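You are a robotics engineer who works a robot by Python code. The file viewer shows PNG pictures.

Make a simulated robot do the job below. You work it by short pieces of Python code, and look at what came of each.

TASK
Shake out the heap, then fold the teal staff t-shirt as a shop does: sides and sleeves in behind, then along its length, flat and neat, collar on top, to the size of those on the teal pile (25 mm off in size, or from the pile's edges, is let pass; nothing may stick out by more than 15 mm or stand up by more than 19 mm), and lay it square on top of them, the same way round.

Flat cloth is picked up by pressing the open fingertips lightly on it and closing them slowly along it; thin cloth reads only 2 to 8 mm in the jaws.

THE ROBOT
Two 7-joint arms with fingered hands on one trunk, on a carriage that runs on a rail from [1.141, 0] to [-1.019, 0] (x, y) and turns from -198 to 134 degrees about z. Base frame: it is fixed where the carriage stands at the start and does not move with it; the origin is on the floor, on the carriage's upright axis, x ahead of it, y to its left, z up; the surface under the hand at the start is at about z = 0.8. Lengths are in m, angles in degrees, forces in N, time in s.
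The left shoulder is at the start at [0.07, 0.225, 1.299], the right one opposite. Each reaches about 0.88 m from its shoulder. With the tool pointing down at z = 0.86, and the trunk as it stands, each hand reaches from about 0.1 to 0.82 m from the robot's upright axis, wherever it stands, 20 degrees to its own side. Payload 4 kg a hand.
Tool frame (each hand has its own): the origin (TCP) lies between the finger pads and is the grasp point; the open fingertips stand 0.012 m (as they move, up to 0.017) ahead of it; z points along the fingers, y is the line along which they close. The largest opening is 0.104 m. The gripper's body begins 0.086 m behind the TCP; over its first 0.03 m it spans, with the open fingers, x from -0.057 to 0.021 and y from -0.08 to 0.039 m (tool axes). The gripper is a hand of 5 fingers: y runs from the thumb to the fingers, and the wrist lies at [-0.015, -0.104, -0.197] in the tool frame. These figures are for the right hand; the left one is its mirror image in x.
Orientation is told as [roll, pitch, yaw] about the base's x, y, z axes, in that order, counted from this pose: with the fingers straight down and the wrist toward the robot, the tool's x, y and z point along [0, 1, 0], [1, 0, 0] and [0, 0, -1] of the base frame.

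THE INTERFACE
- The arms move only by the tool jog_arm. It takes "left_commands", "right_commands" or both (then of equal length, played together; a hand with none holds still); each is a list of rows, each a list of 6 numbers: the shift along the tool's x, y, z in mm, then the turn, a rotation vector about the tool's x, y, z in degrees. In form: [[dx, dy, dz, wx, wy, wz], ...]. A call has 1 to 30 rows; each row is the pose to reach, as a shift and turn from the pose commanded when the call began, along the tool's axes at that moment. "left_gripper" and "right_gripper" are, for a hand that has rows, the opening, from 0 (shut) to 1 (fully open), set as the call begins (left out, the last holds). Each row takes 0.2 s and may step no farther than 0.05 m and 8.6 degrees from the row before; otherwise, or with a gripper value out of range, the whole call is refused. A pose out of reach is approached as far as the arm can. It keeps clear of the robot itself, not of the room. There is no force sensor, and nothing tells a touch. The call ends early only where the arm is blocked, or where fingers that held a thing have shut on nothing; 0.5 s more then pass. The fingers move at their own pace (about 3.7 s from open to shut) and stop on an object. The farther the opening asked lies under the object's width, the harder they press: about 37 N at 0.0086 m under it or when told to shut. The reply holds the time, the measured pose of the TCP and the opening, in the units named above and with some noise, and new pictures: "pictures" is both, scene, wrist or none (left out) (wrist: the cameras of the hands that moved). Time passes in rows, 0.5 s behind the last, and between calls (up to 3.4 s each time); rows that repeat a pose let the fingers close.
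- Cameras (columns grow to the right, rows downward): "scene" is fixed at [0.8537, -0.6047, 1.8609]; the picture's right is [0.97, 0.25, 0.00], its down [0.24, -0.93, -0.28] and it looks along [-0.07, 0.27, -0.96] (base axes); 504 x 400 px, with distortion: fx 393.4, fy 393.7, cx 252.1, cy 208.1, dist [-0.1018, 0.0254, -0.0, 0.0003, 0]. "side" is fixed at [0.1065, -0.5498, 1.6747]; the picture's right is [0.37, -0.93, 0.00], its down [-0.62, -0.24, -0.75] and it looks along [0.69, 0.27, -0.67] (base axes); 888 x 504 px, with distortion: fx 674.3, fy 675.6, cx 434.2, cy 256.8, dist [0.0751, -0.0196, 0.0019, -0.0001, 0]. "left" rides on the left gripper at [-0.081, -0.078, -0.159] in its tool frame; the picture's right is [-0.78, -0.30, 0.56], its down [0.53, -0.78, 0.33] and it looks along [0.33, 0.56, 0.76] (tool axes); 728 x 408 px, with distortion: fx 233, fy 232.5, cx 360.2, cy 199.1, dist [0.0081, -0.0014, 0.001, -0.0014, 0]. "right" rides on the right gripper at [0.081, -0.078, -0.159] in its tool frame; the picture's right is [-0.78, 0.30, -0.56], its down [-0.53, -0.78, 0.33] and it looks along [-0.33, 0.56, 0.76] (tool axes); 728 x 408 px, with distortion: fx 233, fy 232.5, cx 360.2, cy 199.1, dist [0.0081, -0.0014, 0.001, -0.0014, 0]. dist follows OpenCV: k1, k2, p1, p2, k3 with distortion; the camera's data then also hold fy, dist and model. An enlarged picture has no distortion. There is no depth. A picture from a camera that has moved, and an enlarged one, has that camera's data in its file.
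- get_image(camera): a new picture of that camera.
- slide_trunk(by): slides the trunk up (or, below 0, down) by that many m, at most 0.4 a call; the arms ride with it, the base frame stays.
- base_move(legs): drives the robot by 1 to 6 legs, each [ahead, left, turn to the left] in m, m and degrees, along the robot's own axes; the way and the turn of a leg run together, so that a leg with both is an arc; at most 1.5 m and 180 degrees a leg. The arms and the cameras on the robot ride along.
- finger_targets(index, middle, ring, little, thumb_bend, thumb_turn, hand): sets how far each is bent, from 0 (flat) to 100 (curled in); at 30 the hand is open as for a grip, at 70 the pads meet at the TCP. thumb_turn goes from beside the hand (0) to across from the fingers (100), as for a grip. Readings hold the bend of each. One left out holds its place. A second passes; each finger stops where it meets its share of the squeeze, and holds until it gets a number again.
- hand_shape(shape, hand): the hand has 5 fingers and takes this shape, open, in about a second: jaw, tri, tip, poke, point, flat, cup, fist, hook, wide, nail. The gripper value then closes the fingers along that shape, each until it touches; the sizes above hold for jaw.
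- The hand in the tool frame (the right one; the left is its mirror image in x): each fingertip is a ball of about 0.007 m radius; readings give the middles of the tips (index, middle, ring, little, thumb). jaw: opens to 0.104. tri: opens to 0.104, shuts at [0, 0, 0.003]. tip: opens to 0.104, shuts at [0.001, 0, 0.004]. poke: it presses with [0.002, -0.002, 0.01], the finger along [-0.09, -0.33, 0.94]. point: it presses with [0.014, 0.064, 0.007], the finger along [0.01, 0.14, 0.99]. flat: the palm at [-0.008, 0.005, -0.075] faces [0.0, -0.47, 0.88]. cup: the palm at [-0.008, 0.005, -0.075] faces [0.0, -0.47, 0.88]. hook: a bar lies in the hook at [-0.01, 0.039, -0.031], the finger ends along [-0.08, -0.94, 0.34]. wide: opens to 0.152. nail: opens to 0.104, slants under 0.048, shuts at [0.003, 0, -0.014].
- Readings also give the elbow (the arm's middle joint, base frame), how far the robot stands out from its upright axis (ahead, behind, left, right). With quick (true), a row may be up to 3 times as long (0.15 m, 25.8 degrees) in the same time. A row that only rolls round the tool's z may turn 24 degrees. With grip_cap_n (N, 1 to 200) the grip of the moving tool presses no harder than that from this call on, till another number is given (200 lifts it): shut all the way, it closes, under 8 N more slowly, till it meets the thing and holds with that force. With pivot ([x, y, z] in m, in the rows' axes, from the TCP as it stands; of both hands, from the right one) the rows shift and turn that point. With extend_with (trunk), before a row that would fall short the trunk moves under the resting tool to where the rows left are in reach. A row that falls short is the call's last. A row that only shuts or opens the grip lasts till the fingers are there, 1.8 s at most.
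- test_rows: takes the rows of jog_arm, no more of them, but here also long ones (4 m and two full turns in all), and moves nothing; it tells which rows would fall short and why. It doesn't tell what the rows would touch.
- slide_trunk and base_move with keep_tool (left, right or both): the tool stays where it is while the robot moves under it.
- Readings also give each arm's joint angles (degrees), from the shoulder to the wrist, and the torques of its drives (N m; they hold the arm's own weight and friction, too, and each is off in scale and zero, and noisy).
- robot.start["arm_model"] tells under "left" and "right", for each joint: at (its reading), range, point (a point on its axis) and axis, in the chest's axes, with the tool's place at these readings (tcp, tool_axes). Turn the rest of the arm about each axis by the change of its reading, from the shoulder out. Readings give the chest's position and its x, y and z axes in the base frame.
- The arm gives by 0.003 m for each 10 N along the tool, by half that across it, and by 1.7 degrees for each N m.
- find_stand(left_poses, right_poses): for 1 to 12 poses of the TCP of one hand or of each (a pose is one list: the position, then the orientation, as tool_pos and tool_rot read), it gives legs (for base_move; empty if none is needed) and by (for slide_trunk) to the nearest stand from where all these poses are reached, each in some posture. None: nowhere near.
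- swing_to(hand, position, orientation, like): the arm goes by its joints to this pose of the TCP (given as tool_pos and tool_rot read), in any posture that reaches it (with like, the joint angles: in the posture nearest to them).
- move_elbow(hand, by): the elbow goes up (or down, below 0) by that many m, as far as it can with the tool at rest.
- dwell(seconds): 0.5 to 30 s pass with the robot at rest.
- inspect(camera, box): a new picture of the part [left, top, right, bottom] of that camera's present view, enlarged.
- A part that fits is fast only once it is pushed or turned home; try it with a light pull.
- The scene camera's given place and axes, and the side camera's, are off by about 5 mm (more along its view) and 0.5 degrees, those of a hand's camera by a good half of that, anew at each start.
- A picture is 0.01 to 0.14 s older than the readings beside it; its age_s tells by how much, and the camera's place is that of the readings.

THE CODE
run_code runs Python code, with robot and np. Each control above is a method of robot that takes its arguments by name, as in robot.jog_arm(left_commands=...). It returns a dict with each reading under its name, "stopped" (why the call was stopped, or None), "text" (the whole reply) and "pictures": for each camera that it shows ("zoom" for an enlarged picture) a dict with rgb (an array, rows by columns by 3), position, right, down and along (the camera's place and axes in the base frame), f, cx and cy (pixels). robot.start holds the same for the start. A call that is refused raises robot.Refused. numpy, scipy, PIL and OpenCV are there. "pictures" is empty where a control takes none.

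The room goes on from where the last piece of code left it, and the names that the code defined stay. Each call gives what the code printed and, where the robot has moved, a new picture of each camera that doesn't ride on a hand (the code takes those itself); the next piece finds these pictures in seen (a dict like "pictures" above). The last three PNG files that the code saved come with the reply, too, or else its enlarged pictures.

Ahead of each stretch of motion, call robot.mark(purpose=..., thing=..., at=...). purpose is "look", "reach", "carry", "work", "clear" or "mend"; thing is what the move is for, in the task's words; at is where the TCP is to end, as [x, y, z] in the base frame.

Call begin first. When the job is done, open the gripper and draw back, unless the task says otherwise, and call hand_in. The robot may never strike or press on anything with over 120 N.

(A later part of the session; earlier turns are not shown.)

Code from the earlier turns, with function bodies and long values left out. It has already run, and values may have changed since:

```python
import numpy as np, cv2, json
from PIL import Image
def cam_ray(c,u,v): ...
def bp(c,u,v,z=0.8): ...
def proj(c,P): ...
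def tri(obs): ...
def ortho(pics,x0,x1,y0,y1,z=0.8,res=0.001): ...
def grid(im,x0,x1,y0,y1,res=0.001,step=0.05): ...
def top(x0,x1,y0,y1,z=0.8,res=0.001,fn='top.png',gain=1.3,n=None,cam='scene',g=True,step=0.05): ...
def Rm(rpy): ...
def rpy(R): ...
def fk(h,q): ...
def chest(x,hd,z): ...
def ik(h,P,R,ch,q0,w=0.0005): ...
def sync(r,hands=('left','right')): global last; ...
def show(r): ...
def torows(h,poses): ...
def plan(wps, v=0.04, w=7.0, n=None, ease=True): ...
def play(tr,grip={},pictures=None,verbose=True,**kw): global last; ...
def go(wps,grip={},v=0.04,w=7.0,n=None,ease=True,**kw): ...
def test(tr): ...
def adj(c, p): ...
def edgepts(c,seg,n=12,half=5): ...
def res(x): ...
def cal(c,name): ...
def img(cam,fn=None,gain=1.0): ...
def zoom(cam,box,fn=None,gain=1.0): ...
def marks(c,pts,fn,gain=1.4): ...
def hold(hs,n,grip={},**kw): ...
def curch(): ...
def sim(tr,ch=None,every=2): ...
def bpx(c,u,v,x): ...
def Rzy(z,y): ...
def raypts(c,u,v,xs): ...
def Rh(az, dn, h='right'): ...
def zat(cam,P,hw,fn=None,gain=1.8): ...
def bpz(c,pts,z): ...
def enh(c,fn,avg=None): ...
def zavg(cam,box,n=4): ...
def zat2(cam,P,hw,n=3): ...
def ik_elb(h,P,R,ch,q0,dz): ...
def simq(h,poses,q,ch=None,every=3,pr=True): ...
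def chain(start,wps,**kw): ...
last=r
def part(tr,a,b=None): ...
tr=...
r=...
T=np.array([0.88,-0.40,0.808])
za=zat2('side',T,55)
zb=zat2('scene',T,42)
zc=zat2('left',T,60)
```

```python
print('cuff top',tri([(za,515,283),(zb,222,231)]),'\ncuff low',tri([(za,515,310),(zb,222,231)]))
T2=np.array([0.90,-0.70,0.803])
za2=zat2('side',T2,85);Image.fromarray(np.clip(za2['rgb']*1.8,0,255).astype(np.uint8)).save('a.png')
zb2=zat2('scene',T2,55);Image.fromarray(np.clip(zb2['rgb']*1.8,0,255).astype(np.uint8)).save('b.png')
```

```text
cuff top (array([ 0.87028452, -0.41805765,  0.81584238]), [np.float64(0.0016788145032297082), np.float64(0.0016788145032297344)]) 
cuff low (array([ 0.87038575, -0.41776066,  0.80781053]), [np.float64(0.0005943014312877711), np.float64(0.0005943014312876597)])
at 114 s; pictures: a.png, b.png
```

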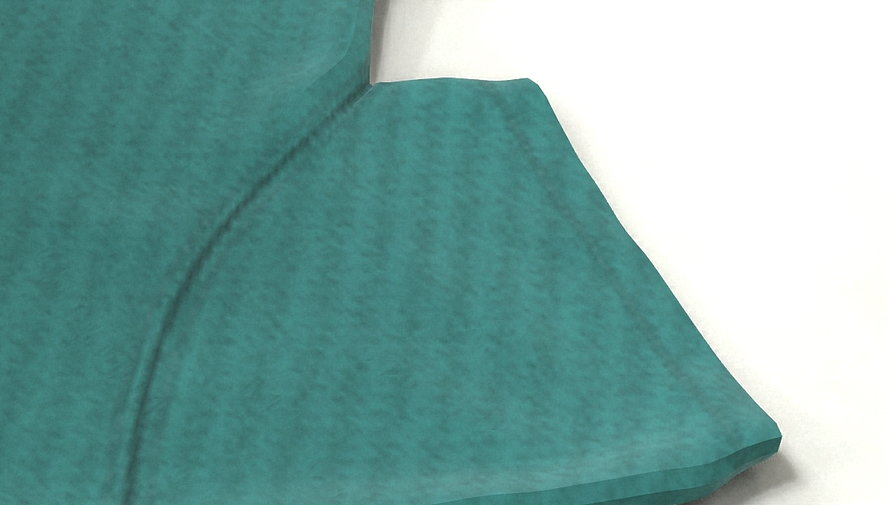

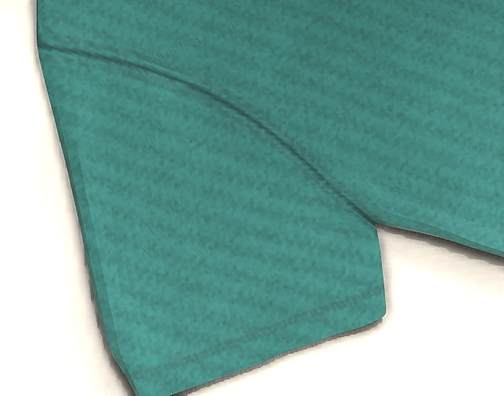

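```python
print(tri([(za2,372,85),(zb2,378,225)]),tri([(za2,532,80),(zb2,383,316)]))
robot.mark(purpose='mend',thing='near side fold of the teal t-shirt',at=[1.367,-0.345,0.826])
tr=plan({'right':[([0.766,-0.340,0.826],Rm([0,-18,-5])),([0.766,-0.336,0.827],Rm([0,-18,-5])),([0.766,-0.338,0.826],Rm([0,-18,-5])),([0.766,-0.340,0.824],Rm([0,-18,-5]))],
 'left':[([1.367,-0.335,0.868],Rm([0,-8,-92])),([1.367,-0.268,0.858],Rm([0,-18,-92])),([1.367,-0.315,0.852],Rm([0,-8,-92])),([1.367,-0.345,0.826],Rm([0,0,-92]))]},v=0.02,w=4)
r=play(tr)
im=top(0.65,1.5,-0.75,-0.2,fn='a.png',gain=1.6);zc=zat('left',[1.37,-0.35,0.81],130,'b.png',1.8);zb=zat('scene',[1.35,-0.35,0.81],45,'c.png',1.9)
```

```text
(array([ 0.96760924, -0.67120503,  0.79668472]), [np.float64(0.0005855894656395269), np.float64(0.0005855894656396875)]) (array([ 0.98060864, -0.71773812,  0.80499808]), [np.float64(0.0005423086060904133), np.float64(0.0005423086060903527)])
t 116.9 stopped None base [0.9454, 0.0037, -90.0] chest z 1.4403
  left [1.368, -0.3446, 0.8261] [0.1, 0.1, -91.9] w 0.0 elb [1.43, 0.0, 1.2301] q [-23.3, 50.6, -18.5, 89.1, 19.8, -17.6, 32.4]
  right [0.7672, -0.3391, 0.8242] [0.2, -17.8, -5.1] w 0.0 elb [0.556, -0.069, 1.143] q [-4.1, 30.4, -22.2, 75.8, 92.7, -61.0, -104.5]
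at 117 s; pictures: scene, side, a.png, b.png, c.png
```

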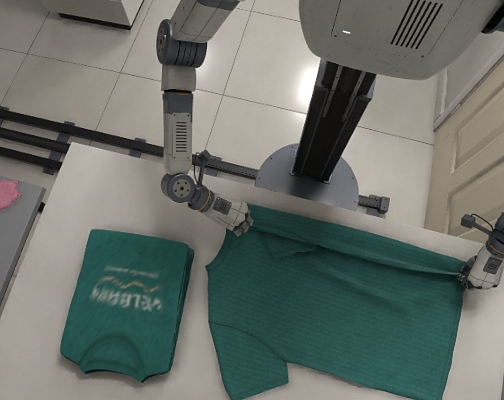

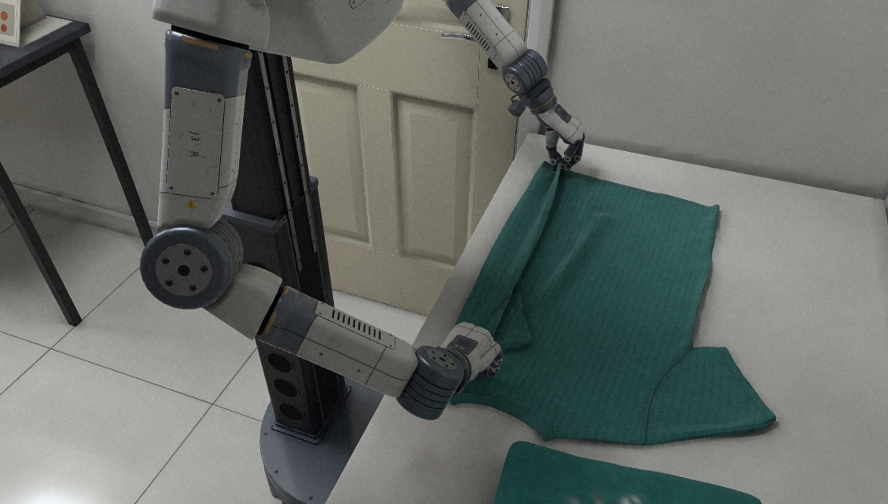

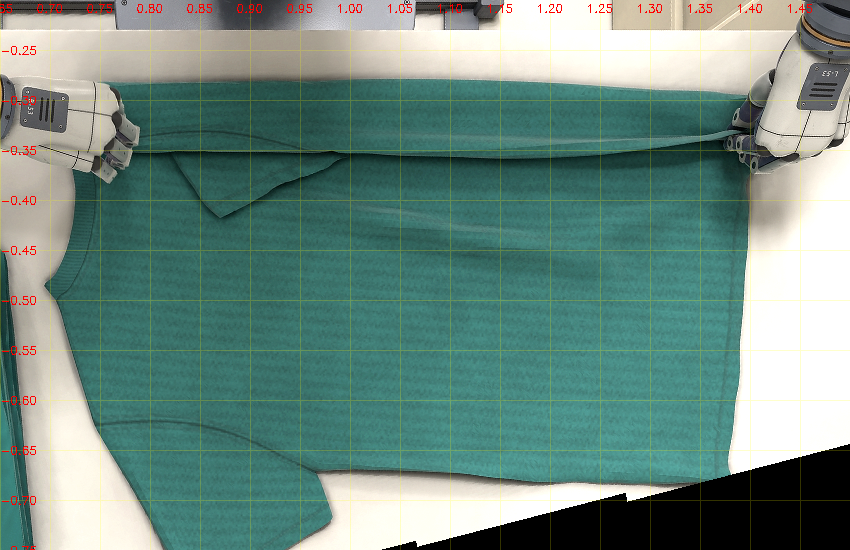

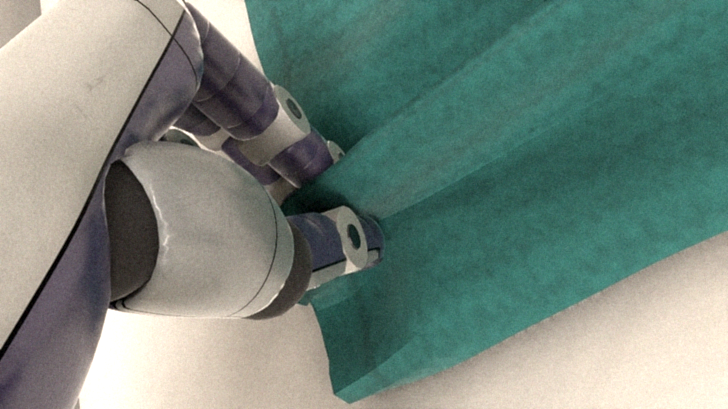

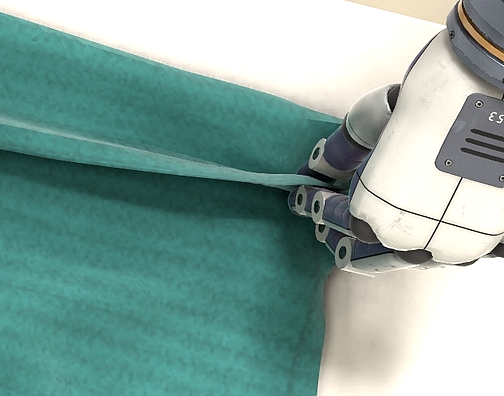

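```python
t0=np.array(last['left_joint torques'])
r=go({'left':[([1.367,-0.349,0.812],Rm([0,4,-92]))]},n=2,verbose=False)
print(r['left_tool_pos'],r['left_tool_rot'],np.array(r['left_joint torques'])-t0,r['left_fingertips'])
```

```text
[1.3672, -0.3493, 0.8149] [-0.2, 3.6, -91.9] [ 0.44  0.49 -1.9  -2.05  0.2  -0.37 -0.03] [[-0.0019, 0.0051, 0.0034], [0.0112, 0.0038, 0.005], [0.0263, -0.0001, 0.0009], [0.0428, 0.0014, -0.012], [0.0009, -0.0076, 0.0036]]
at 118 s; pictures: scene, side
```

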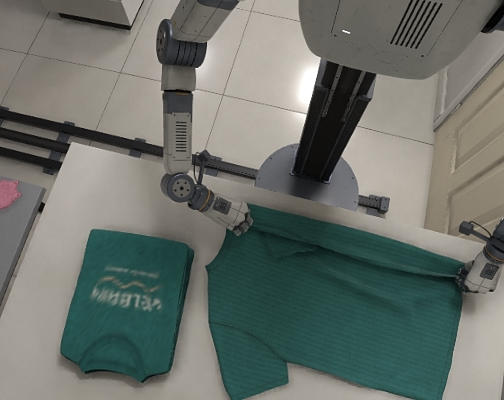

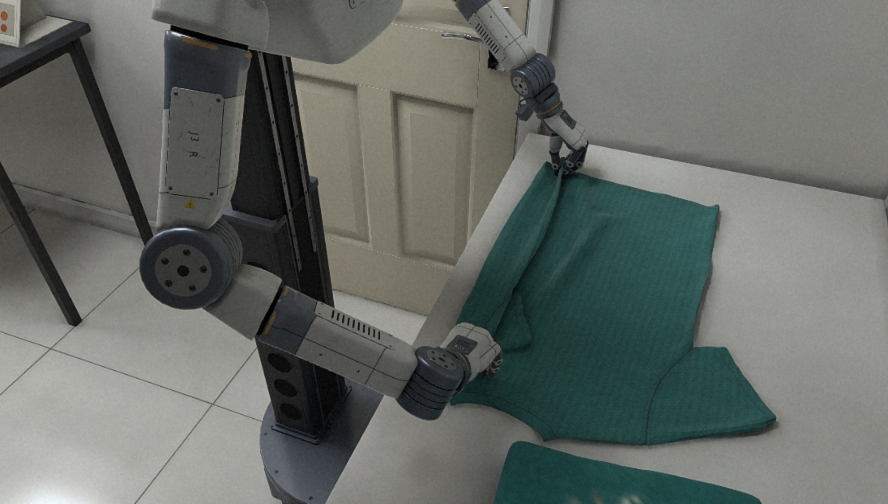

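```python
robot.mark(purpose='clear',thing='near side of the teal t-shirt',at=[1.36,-0.42,0.92])
r=go({'left':[([1.367,-0.351,0.827],Rm([0,6,-92]))]},n=1,verbose=False)
r=hold(['left','right'],1,{'left':0.4,'right':0.35},verbose=False)
Rc=Rm([0,0,15]);Pc=np.array([0.868,-0.390,0.8165])
robot.mark(purpose='reach',thing='near sleeve of the teal t-shirt',at=Pc.tolist())
tr=plan({'right':[([0.755,-0.345,0.86],Rm([0,-14,-3])),([0.83,-0.378,0.885],Rm([0,-4,10])),(Pc+[0,0,0.04],Rc)],
 'left':[([1.372,-0.375,0.85],Rm([0,3,-92])),([1.365,-0.45,0.90],Rm([0,-5,-92])),([1.355,-0.53,0.93],Rm([0,-10,-92]))]},v=0.028,w=6)
r=play(tr,{'right':0.48})
im=top(0.65,1.5,-0.75,-0.2,fn='a.png',gain=1.6);c=img('left','b.png',1.5);c=zat('right',Pc,120);marks(c,[Pc-[0,0,0.008]],'c.png',1.9)
```

```text
t 122.3 stopped None base [0.9454, 0.0037, -90.0] chest z 1.4403
  left [1.3555, -0.5295, 0.9297] [-0.2, -10.2, -92.0] w 0.0418 elb [1.433, -0.1001, 1.223] q [3.2, 51.5, -26.2, 86.6, 30.2, -25.5, 26.6]
  right [0.8689, -0.3888, 0.8568] [0.2, 0.1, 14.9] w 0.0492 elb [0.605, -0.17, 1.136] q [15.3, 22.4, -42.4, 80.4, 64.7, -69.2, -81.3]
at 122 s; pictures: scene, side, a.png, b.png, c.png
```

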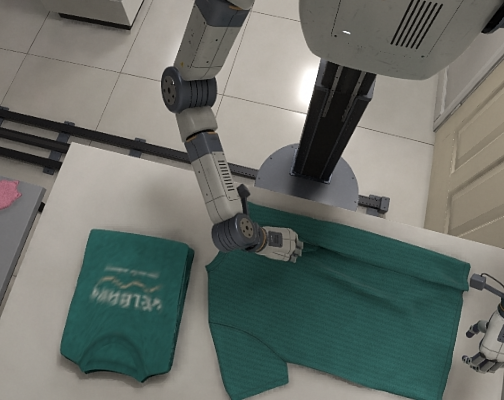

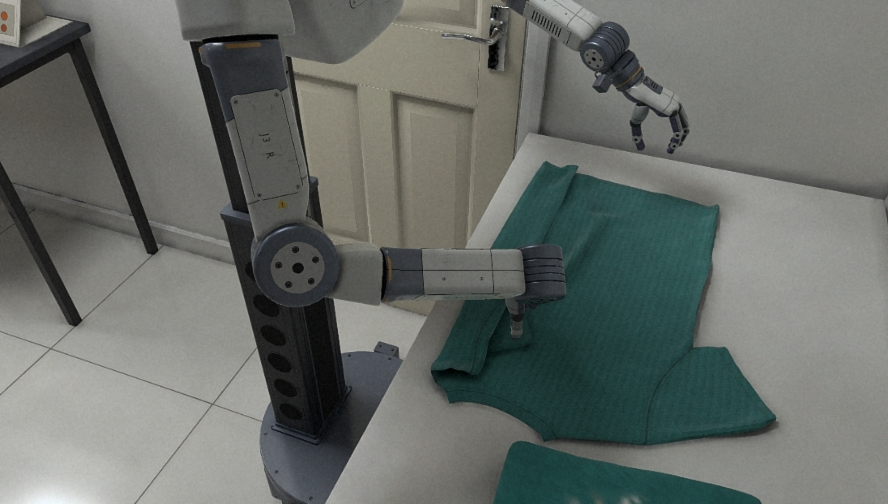

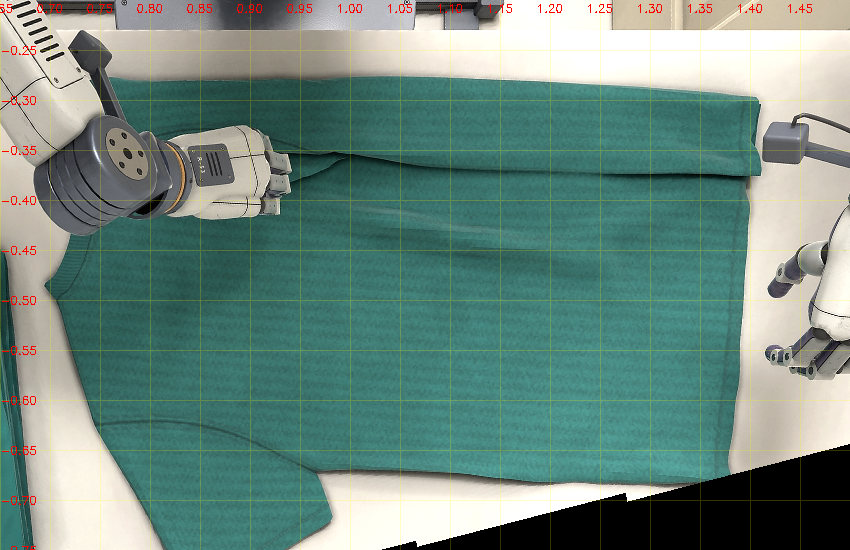

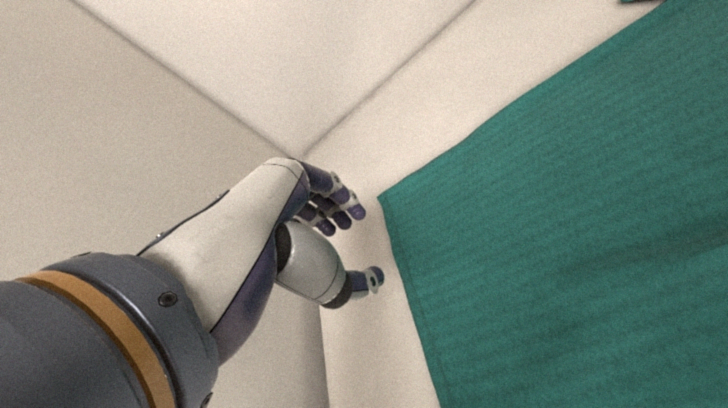

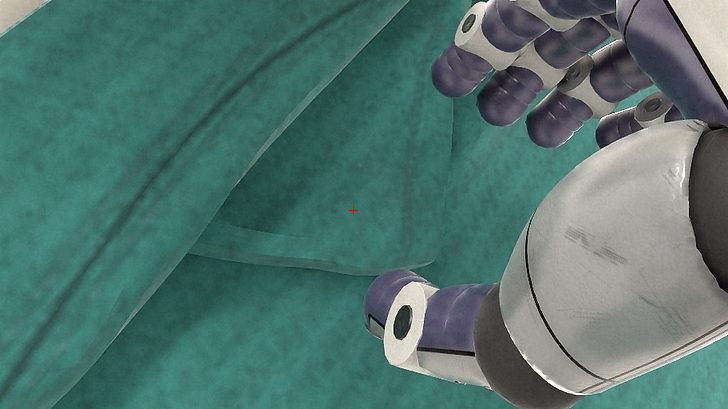

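```python
Rc=Rm([0,-1.5,15]);Pc=np.array([0.868,-0.391,0.816])
t0=np.array(last['right_joint torques'])
r=go({'right':[(Pc,Rc)]},v=0.014,verbose=False)
print(r['right_tool_pos'],np.array(r['right_joint torques'])-t0,r['right_fingertips'])
c=zat('right',Pc,90,'a.png',1.9)
r=hold(['right'],2,{'right':0.0},verbose=False,grip_cap_n=15)
print(r['right_tool_pos'],r['right_grip_width'],np.array(r['right_joint torques'])-t0,r['right_fingertips'])
c=zat('right',Pc,90,'b.png',1.9);c=zat('side',Pc,60,'c.png',2.2)
```

```text
[0.8681, -0.3901, 0.8163] [ 0.35 -0.94 -0.5  -0.6  -0.09 -0.1  -0.05] [[0.0059, 0.0317, 0.0035], [-0.0108, 0.0326, 0.0041], [-0.0264, 0.0317, -0.0001], [-0.0427, 0.0345, -0.012], [0.0, -0.0333, 0.0034]]
[0.868, -0.3902, 0.8166] 0.0 [ 0.27 -0.39 -0.68 -0.7  -0.14 -0.28  0.  ] [[0.0082, 0.0032, 0.0045], [-0.0112, 0.0045, 0.0041], [-0.0267, 0.0002, 0.0007], [-0.0422, 0.0027, -0.0116], [0.0004, -0.0086, 0.0044]]
at 126 s; pictures: scene, side, a.png, b.png, c.png
```

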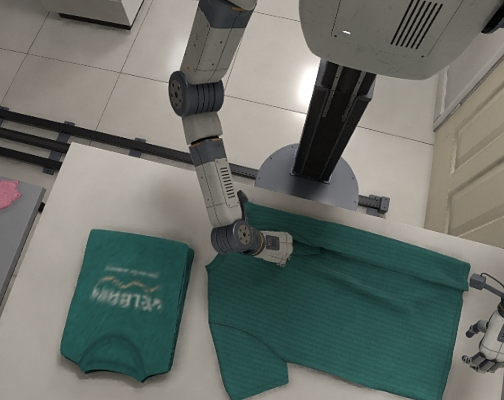

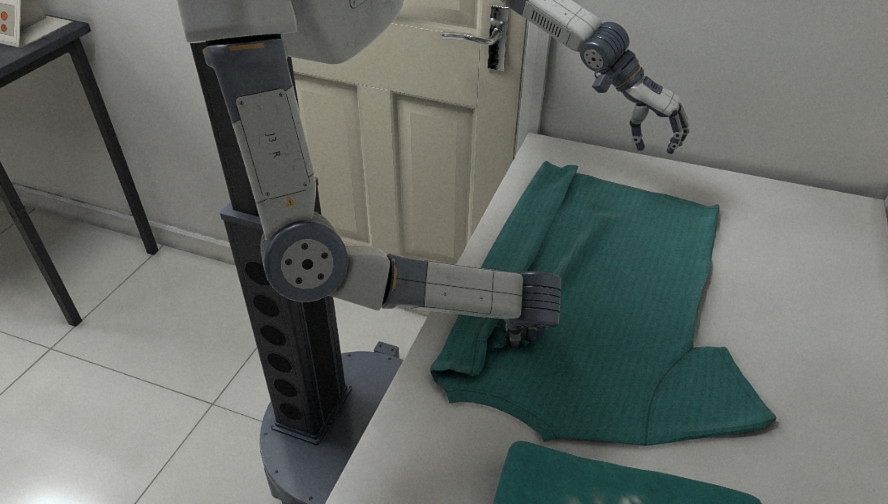

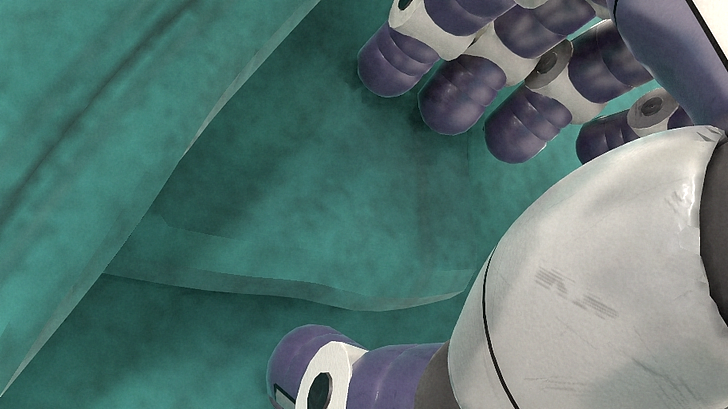

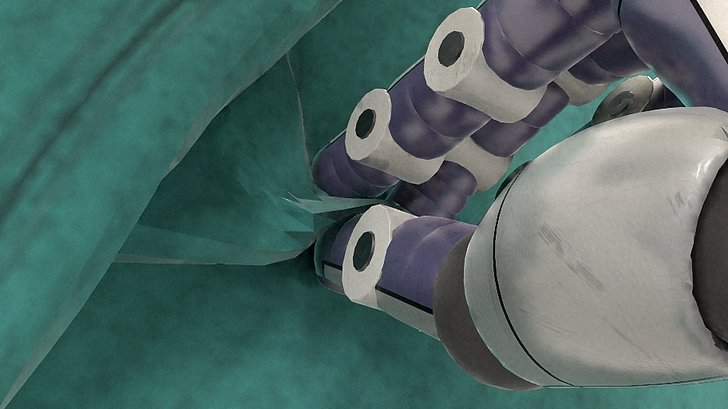

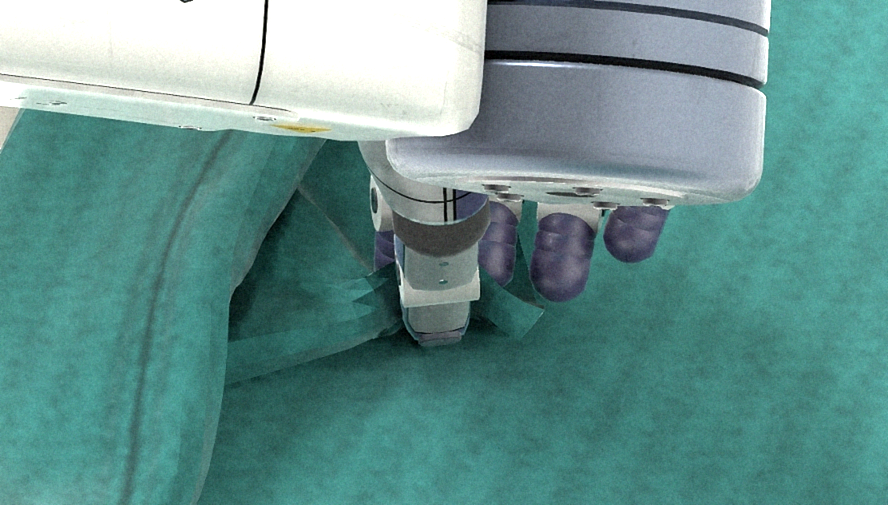

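```python
robot.mark(purpose='work',thing='lay the near sleeve flat on the back',at=[0.866,-0.503,0.825])
r=go({'right':[([0.868,-0.405,0.834],Rm([0,0,14])),([0.867,-0.47,0.836],Rm([0,0,10])),([0.866,-0.503,0.826],Rm([0,0,8]))]},v=0.016)
im=top(0.65,1.2,-0.65,-0.2,res=0.0007,fn='a.png',gain=1.7);c=img('right','b.png',1.6);c=zat('side',[0.88,-0.40,0.81],130,'c.png',2.0)
```

```text
t 128.7 stopped None base [0.9454, 0.0037, -90.0] chest z 1.4403
  left [1.3555, -0.5293, 0.9298] [-0.2, -10.2, -92.0] w 0.0418 elb [1.432, -0.099, 1.223] q [3.1, 51.5, -26.1, 86.7, 30.1, -25.5, 26.6]
  right [0.8668, -0.5016, 0.8268] [0.0, 0.2, 8.0] w 0.0 elb [0.672, -0.256, 1.158] q [30.5, 10.7, -39.4, 46.8, 68.6, -65.3, -93.4]
at 129 s; pictures: scene, side, a.png, b.png, c.png
```

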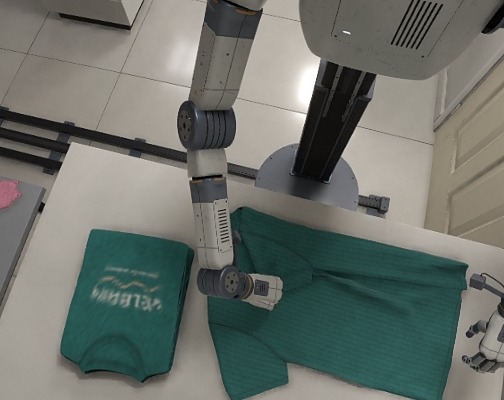

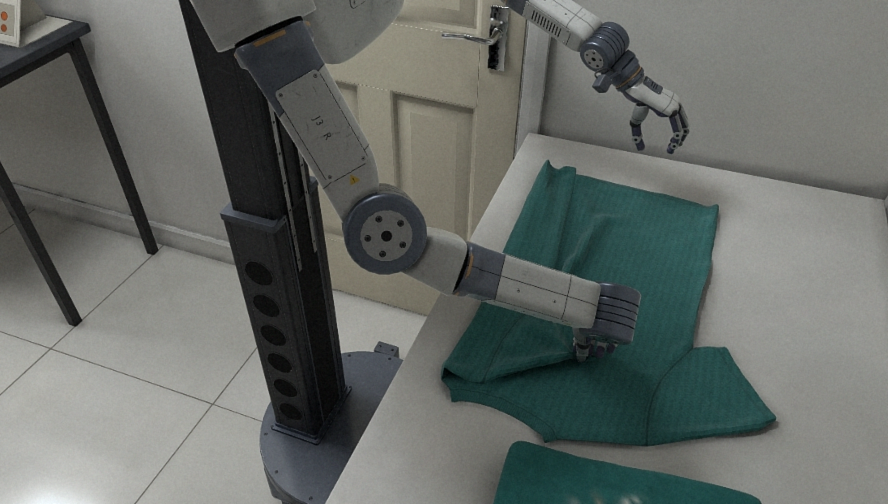

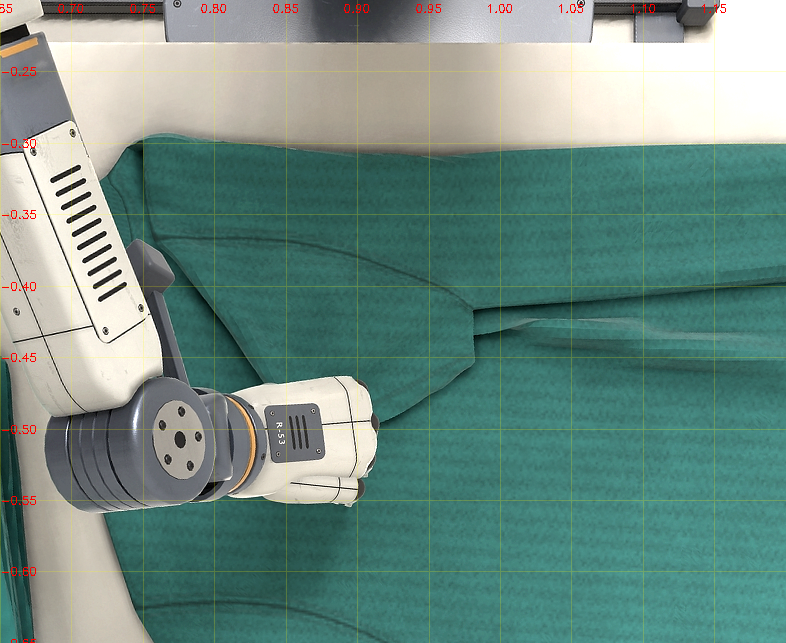

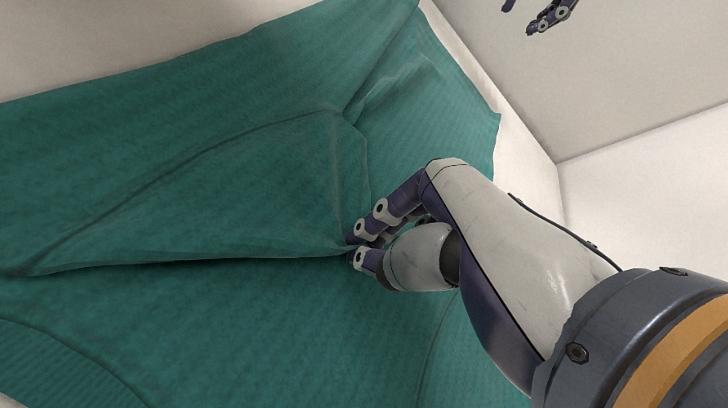

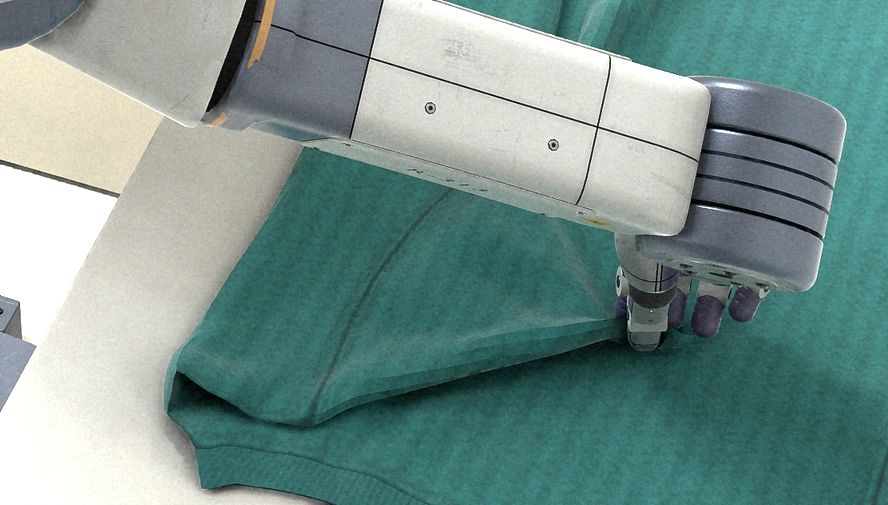

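```python
im=top(0.65,1.5,-0.85,-0.2,fn='a.png',gain=1.6,z=0.805);c=zat('side',[1.2,-0.42,0.81],110,'b.png',2.0);c=zat('right',[1.1,-0.42,0.81],110,'c.png',2.0)
```

```text
at 129 s; pictures: a.png, b.png, c.png
```

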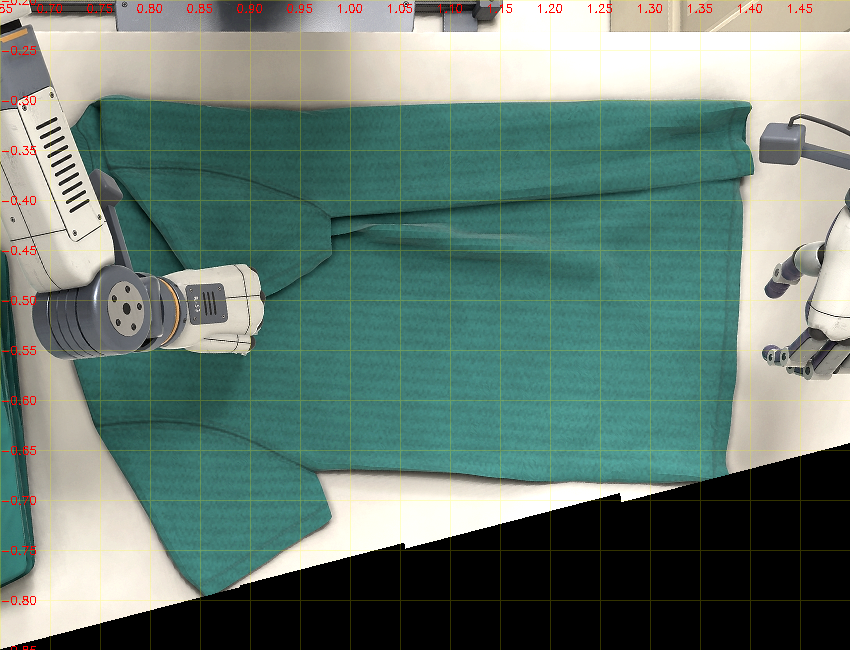

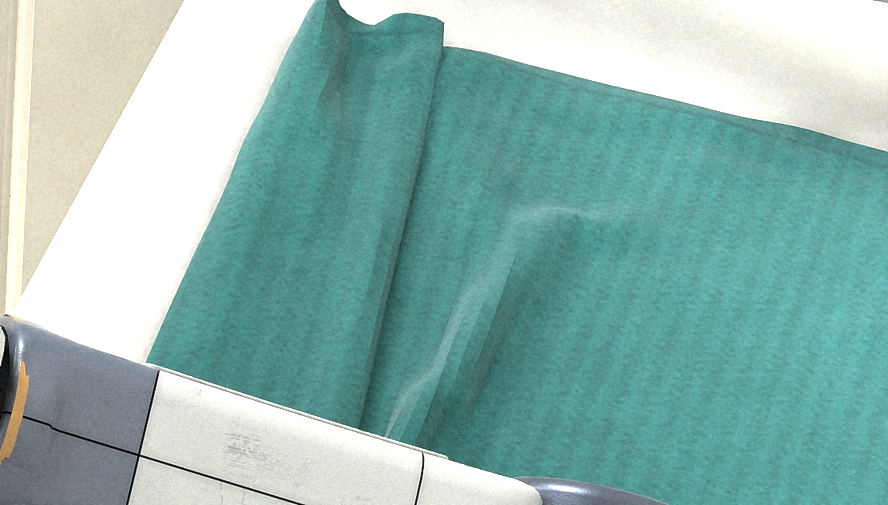

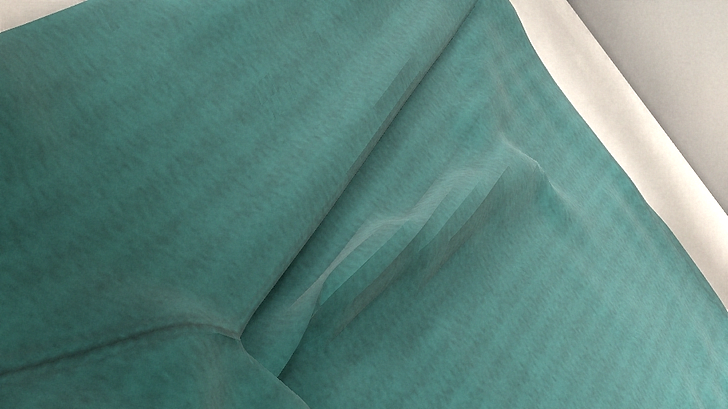

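```python
x=0.866
tr=plan({'right':[([x,-0.42,0.935],Rm([0,0,4])),([x,-0.30,0.99],Rm([0,0,0])),([x,-0.178,0.975],Rm([0,0,-5])),([x,-0.285,0.985],Rm([0,0,0])),([x,-0.385,0.912],Rm([0,0,3])),([x,-0.472,0.828],Rm([0,0,5]))]},v=0.03)
sim(tr,every=4);r=test(tr)
robot.mark(purpose='mend',thing='near side fold of the teal t-shirt',at=[x,-0.472,0.828])
if 'every row is in reach' in r['text']:
    r=play(tr)
    im=top(0.65,1.5,-0.85,-0.2,fn='a.png',gain=1.6,z=0.805);c=img('right','b.png',1.6);c=zat('side',[1.2,-0.40,0.81],120,'c.png',2.0)
```

```text
right 0 [ 0.87 -0.5   0.84] err 0.000 0.0 elb [ 0.66 -0.25  1.16] q [ 29.  13. -39.  52.  68. -66. -90.]
right 4 [ 0.87 -0.43  0.93] err 0.000 0.0 elb [ 0.59 -0.18  1.14] q [ 17.  24. -37.  90.  63. -73. -66.]
right 8 [ 0.87 -0.33  0.99] err 0.000 0.0 elb [ 0.55 -0.1   1.15] q [  3.  32. -34. 118.  56. -75. -49.]
right 12 [ 0.87 -0.19  0.98] err 0.000 0.0 elb [0.52 0.01 1.18] q [-21.  37. -35. 133.  39. -65. -43.]
right 16 [ 0.87 -0.26  0.98] err 0.000 0.0 elb [ 0.54 -0.04  1.16] q [ -9.  35. -34. 127.  48. -71. -46.]
right 20 [ 0.87 -0.36  0.93] err 0.000 0.0 elb [ 0.58 -0.12  1.14] q [  6.  27. -35. 104.  57. -72. -60.]
right 24 [ 0.87 -0.45  0.85] err 0.000 0.0 elb [ 0.63 -0.19  1.13] q [ 18.  17. -36.  71.  62. -68. -79.]
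right 26 [ 0.87 -0.47  0.83] err 0.000 0.0 elb [ 0.66 -0.22  1.14] q [ 23.  13. -35.  59.  64. -66. -87.]
every row is in reach
right fingertips at the last pose, as now bent (base frame): [[0.869, -0.463, 0.824], [0.872, -0.482, 0.824], [0.869, -0.498, 0.827], [0.872, -0.513, 0.84], [0.859, -0.472, 0.824]]
t 134.9 stopped None base [0.9454, 0.0037, -90.0] chest z 1.4396
  left [1.3557, -0.5297, 0.9295] [-0.2, -10.2, -92.0] w 0.0418 elb [1.433, -0.099, 1.223] q [3.1, 51.6, -26.1, 86.8, 30.1, -25.6, 26.7]
  right [0.8669, -0.4709, 0.828] [0.1, 0.2, 5.1] w 0.0 elb [0.644, -0.223, 1.145] q [24.6, 15.5, -41.4, 59.0, 68.0, -62.9, -85.1]
at 136 s; pictures: scene, side, a.png, b.png, c.png
```

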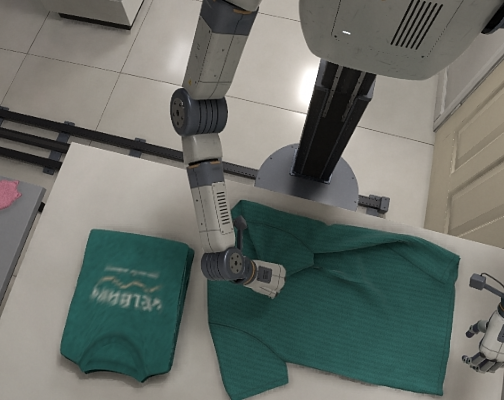

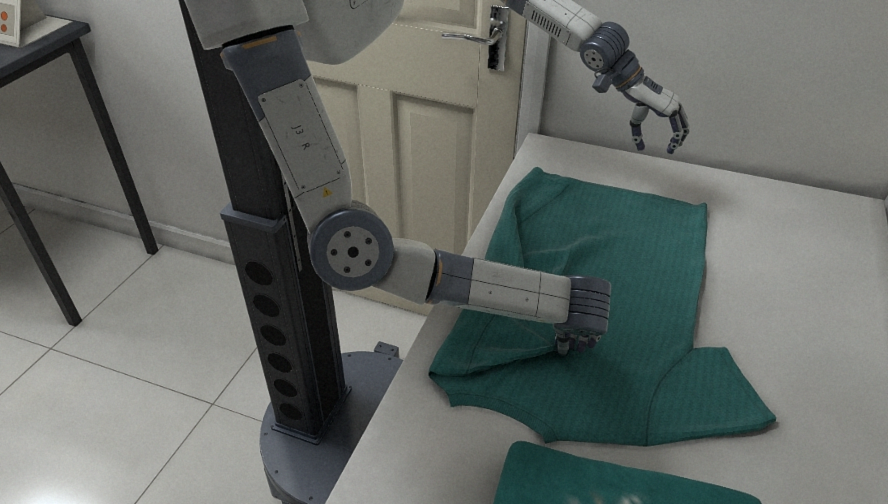

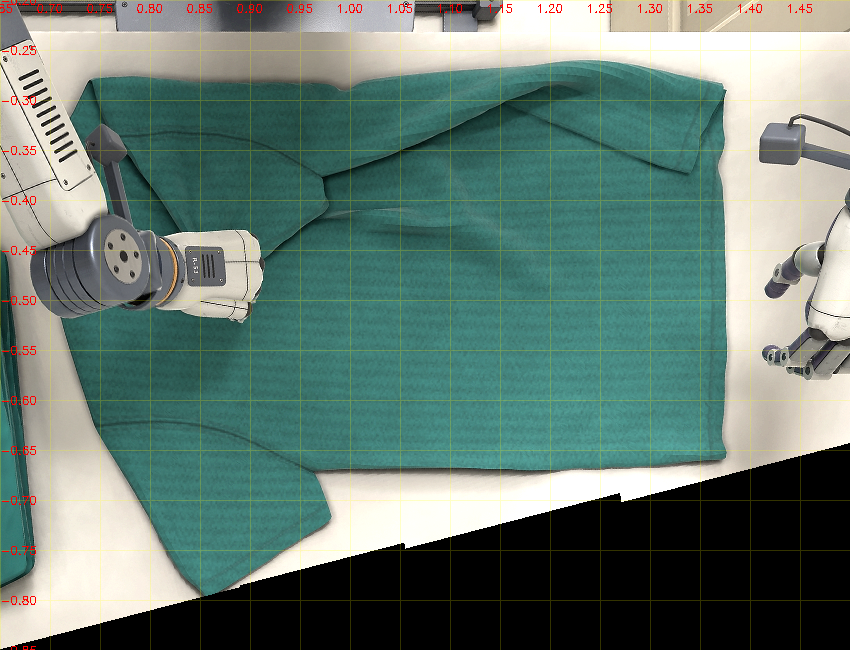

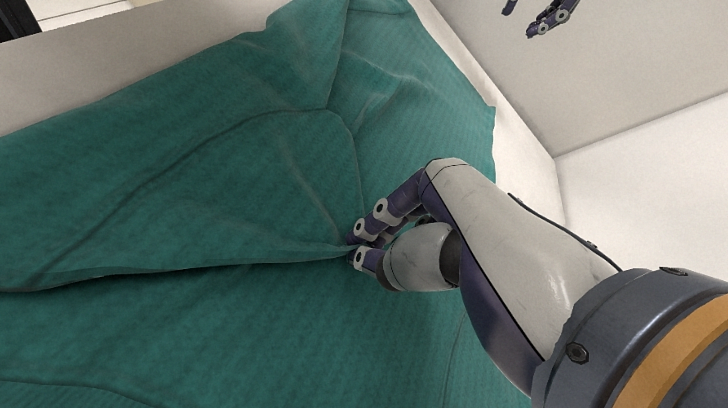

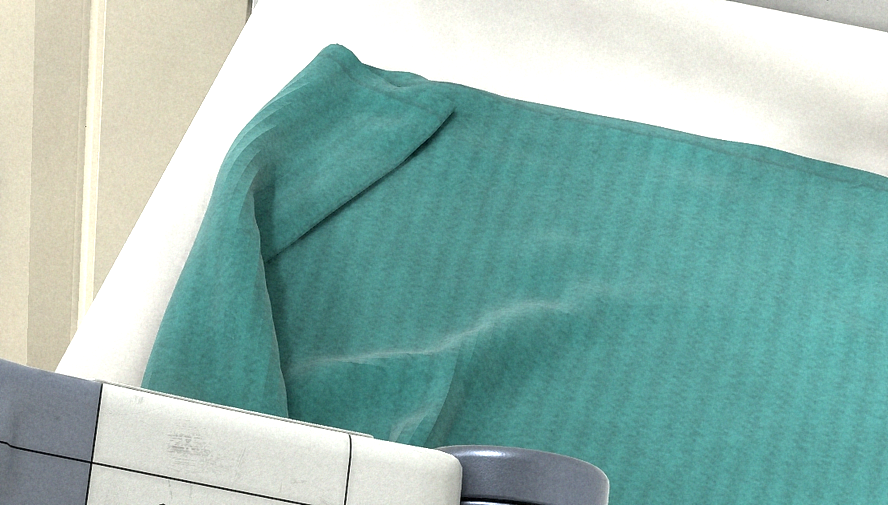

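```python
zb=zat('scene',[1.31,-0.35,0.81],40,'a.png',1.9)
Pl=np.array([1.317,-0.353,0.816]);Rl=Rm([0,-1,-111])
robot.mark(purpose='mend',thing='hem corner of the near side fold',at=Pl.tolist())
tr=plan({'left':[(Pl+[0.005,-0.03,0.075],Rm([0,-3,-107])),(Pl+[0,0,0.04],Rl)]},v=0.035)
sim(tr,every=3)
r=play(tr,{'left':0.38})
def tips(h,P,R,w):
    s=1 if h=='right' else -1;y=w/2+0.007
    return [P+R@np.array(t) for t in ([0.006*s,y,0.011],[-0.011*s,y,0.011],[0,-y,0.010])]
c=zat('left',Pl,100);marks(c,tips('left',Pl,Rl,0.04),'b.png',1.9);marks(zb,tips('left',Pl,Rl,0.04),'a.png',1.9)
```

```text
left 0 [ 1.35 -0.51  0.93] err 0.000 0.0 elb [ 1.44 -0.09  1.23] q [  1.  53. -26.  90.  30. -26.  27.]
left 3 [ 1.33 -0.43  0.91] err 0.000 0.0 elb [ 1.46 -0.05  1.26] q [-12.  60. -25.  99.  29. -21.  28.]
left 6 [ 1.32 -0.36  0.87] err 0.000 0.0 elb [ 1.47 -0.04  1.27] q [-16.  62. -32.  97.  28. -14.  24.]
left 7 [ 1.32 -0.35  0.86] err 0.000 0.0 elb [ 1.46 -0.04  1.27] q [-15.  61. -34.  95.  29. -13.  22.]
t 137.6 stopped None base [0.9454, 0.0037, -90.0] chest z 1.4396
  left [1.318, -0.352, 0.8559] [-0.1, -0.8, -110.8] w 0.0397 elb [1.465, -0.04, 1.268] q [-15.2, 61.3, -34.0, 95.3, 29.6, -12.8, 21.5]
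  right [0.8668, -0.4716, 0.8284] [0.0, 0.2, 5.0] w 0.0 elb [0.644, -0.223, 1.145] q [24.7, 15.5, -41.4, 59.1, 67.9, -62.8, -85.0]
at 138 s; pictures: scene, side, b.png, a.png
```

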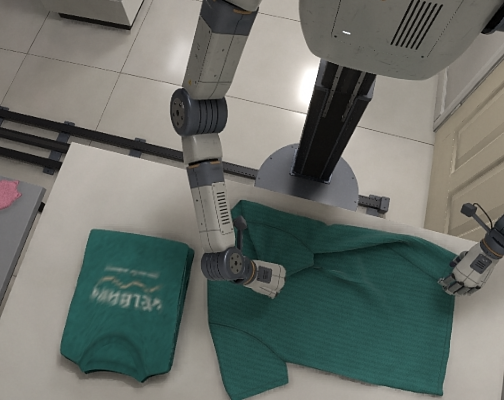

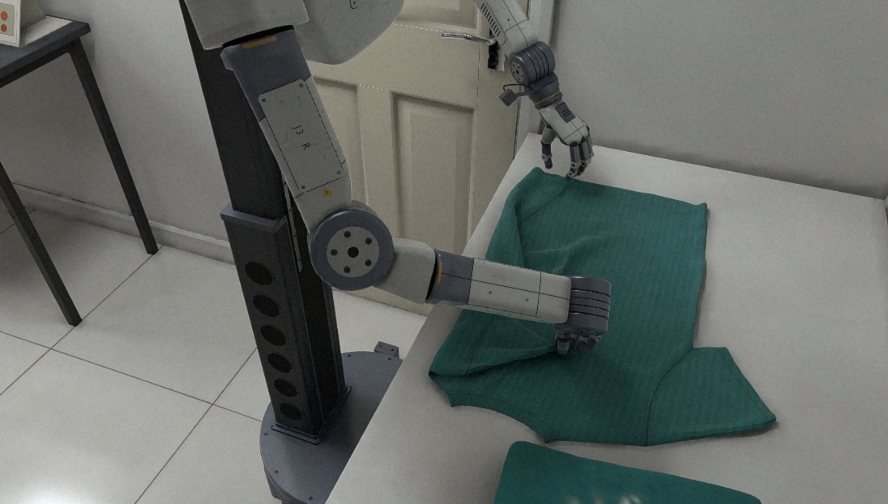

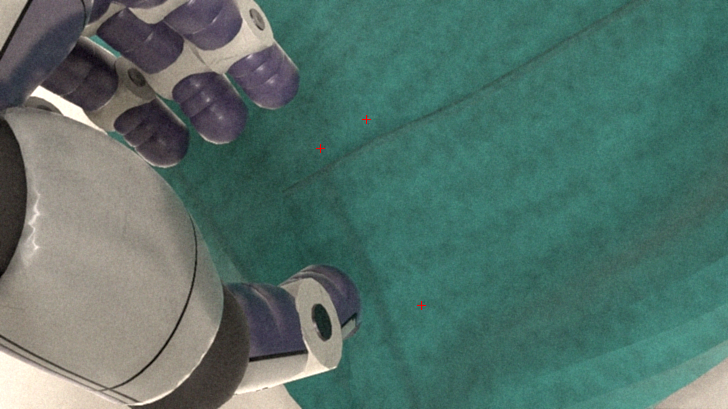

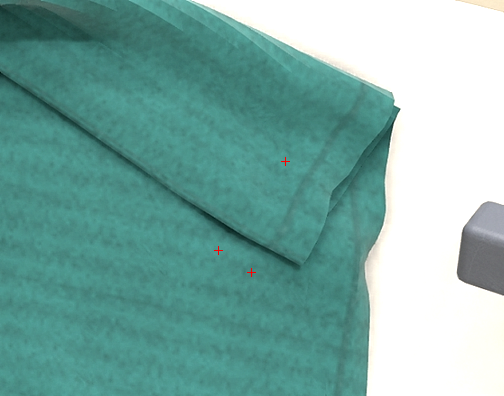

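```python
t0=np.array(last['left_joint torques'])
Pl=np.array([1.316,-0.355,0.816])
r=go({'left':[(Pl,Rl)]},v=0.014,verbose=False)
print(r['left_tool_pos'],np.array(r['left_joint torques'])-t0)
r=hold(['left'],2,{'left':0.0},grip_cap_n=15)
print(r['left_fingertips'])
c=zat('left',Pl,90,'a.png',1.9);c=zat('scene',Pl,40,'b.png',1.9)
tr=plan({'left':[([1.335,-0.35,0.85],Rm([0,-4,-103])),([1.372,-0.315,0.89],Rm([0,-10,-92])),([1.382,-0.28,0.888],Rm([0,-14,-88])),([1.378,-0.325,0.865],Rm([0,-8,-88])),([1.374,-0.362,0.83],Rm([0,0,-88]))]},v=0.02,w=4)
sim(tr,every=3)
```

```text
[1.3168, -0.3546, 0.8165] [ 0.8  -1.09 -1.07 -1.    0.17 -0.05 -0.08]
t 141.3 stopped None base [0.9454, 0.0037, -90.0] chest z 1.4396
  left [1.3168, -0.3542, 0.8167] [-0.1, -0.8, -110.8] w 0.0 elb [1.449, -0.052, 1.243] q [-9.5, 56.9, -40.3, 86.7, 30.7, -8.9, 18.6]
  right [0.8667, -0.4713, 0.8285] [0.0, 0.2, 5.0] w 0.0 elb [0.644, -0.223, 1.145] q [24.7, 15.5, -41.4, 59.1, 67.9, -62.8, -85.0]
[[-0.0047, 0.0036, 0.004], [0.0109, 0.005, 0.0052], [0.0275, 0.0003, 0.0008], [0.0427, 0.002, -0.0129], [0.0017, -0.0118, 0.004]]
left 0 [ 1.32 -0.35  0.82] err 0.000 0.0 elb [ 1.45 -0.04  1.24] q [-13.  56. -36.  88.  29. -10.  20.]
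left 3 [ 1.35 -0.34  0.87] err 0.000 0.0 elb [1.44 0.03 1.25] q [-32.  52. -11.  97.  23. -13.  24.]
left 6 [ 1.38 -0.3   0.89] err 0.000 0.0 elb [1.4  0.1  1.25] q [-47.  41.   6. 102.  19.  -8.  23.]
left 9 [ 1.38 -0.31  0.87] err 0.000 0.0 elb [1.39 0.08 1.23] q [-41.  41.   3.  99.  19. -12.  23.]
left 12 [ 1.37 -0.36  0.84] err 0.000 0.0 elb [1.4  0.02 1.21] q [-25.  44.  -8.  90.  26. -22.  21.]
left 13 [ 1.37 -0.36  0.83] err 0.000 0.0 elb [1.41 0.01 1.2 ] q [-23.  44. -10.  89.  27. -23.  20.]
at 141 s; pictures: scene, side, a.png, b.png
```

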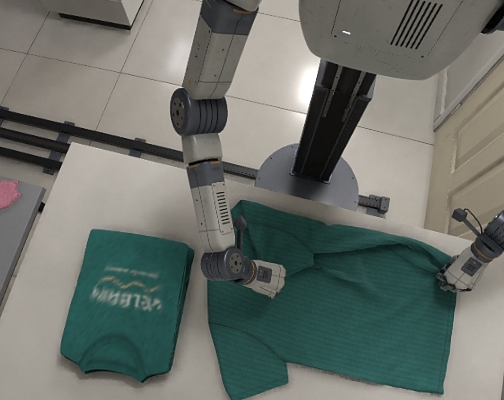

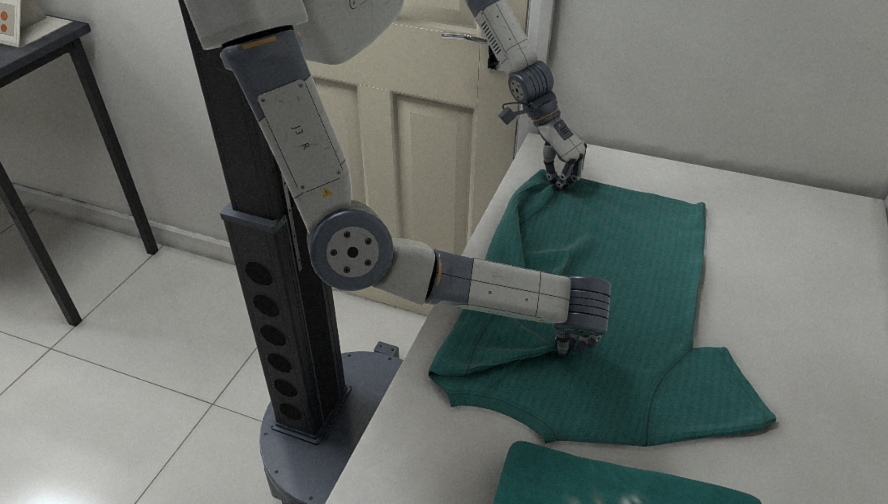

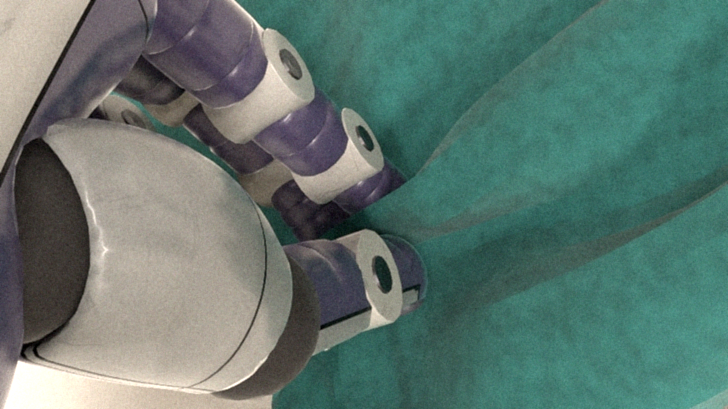

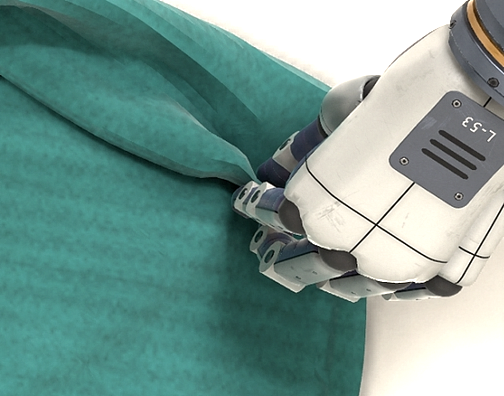

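```python
tr=plan({'left':[([1.335,-0.35,0.845],Rm([0,-4,-103])),([1.368,-0.325,0.872],Rm([0,-10,-92])),([1.380,-0.285,0.872],Rm([0,-14,-88]))]},v=0.02,w=4)
r=play(tr)
im=top(0.65,1.5,-0.85,-0.2,fn='a.png',gain=1.6,z=0.805);c=zat('side',[1.2,-0.40,0.81],120,'b.png',2.0)
```

```text
t 143.7 stopped None base [0.9454, 0.0037, -90.0] chest z 1.4396
  left [1.381, -0.284, 0.8719] [0.2, -14.0, -88.0] w 0.0 elb [1.376, 0.115, 1.239] q [-46.8, 36.5, 6.7, 98.4, 14.0, -3.3, 24.1]
  right [0.8668, -0.4713, 0.8285] [0.0, 0.2, 5.0] w 0.0 elb [0.644, -0.223, 1.145] q [24.7, 15.5, -41.4, 59.1, 67.9, -62.8, -84.9]
at 144 s; pictures: scene, side, a.png, b.png
```

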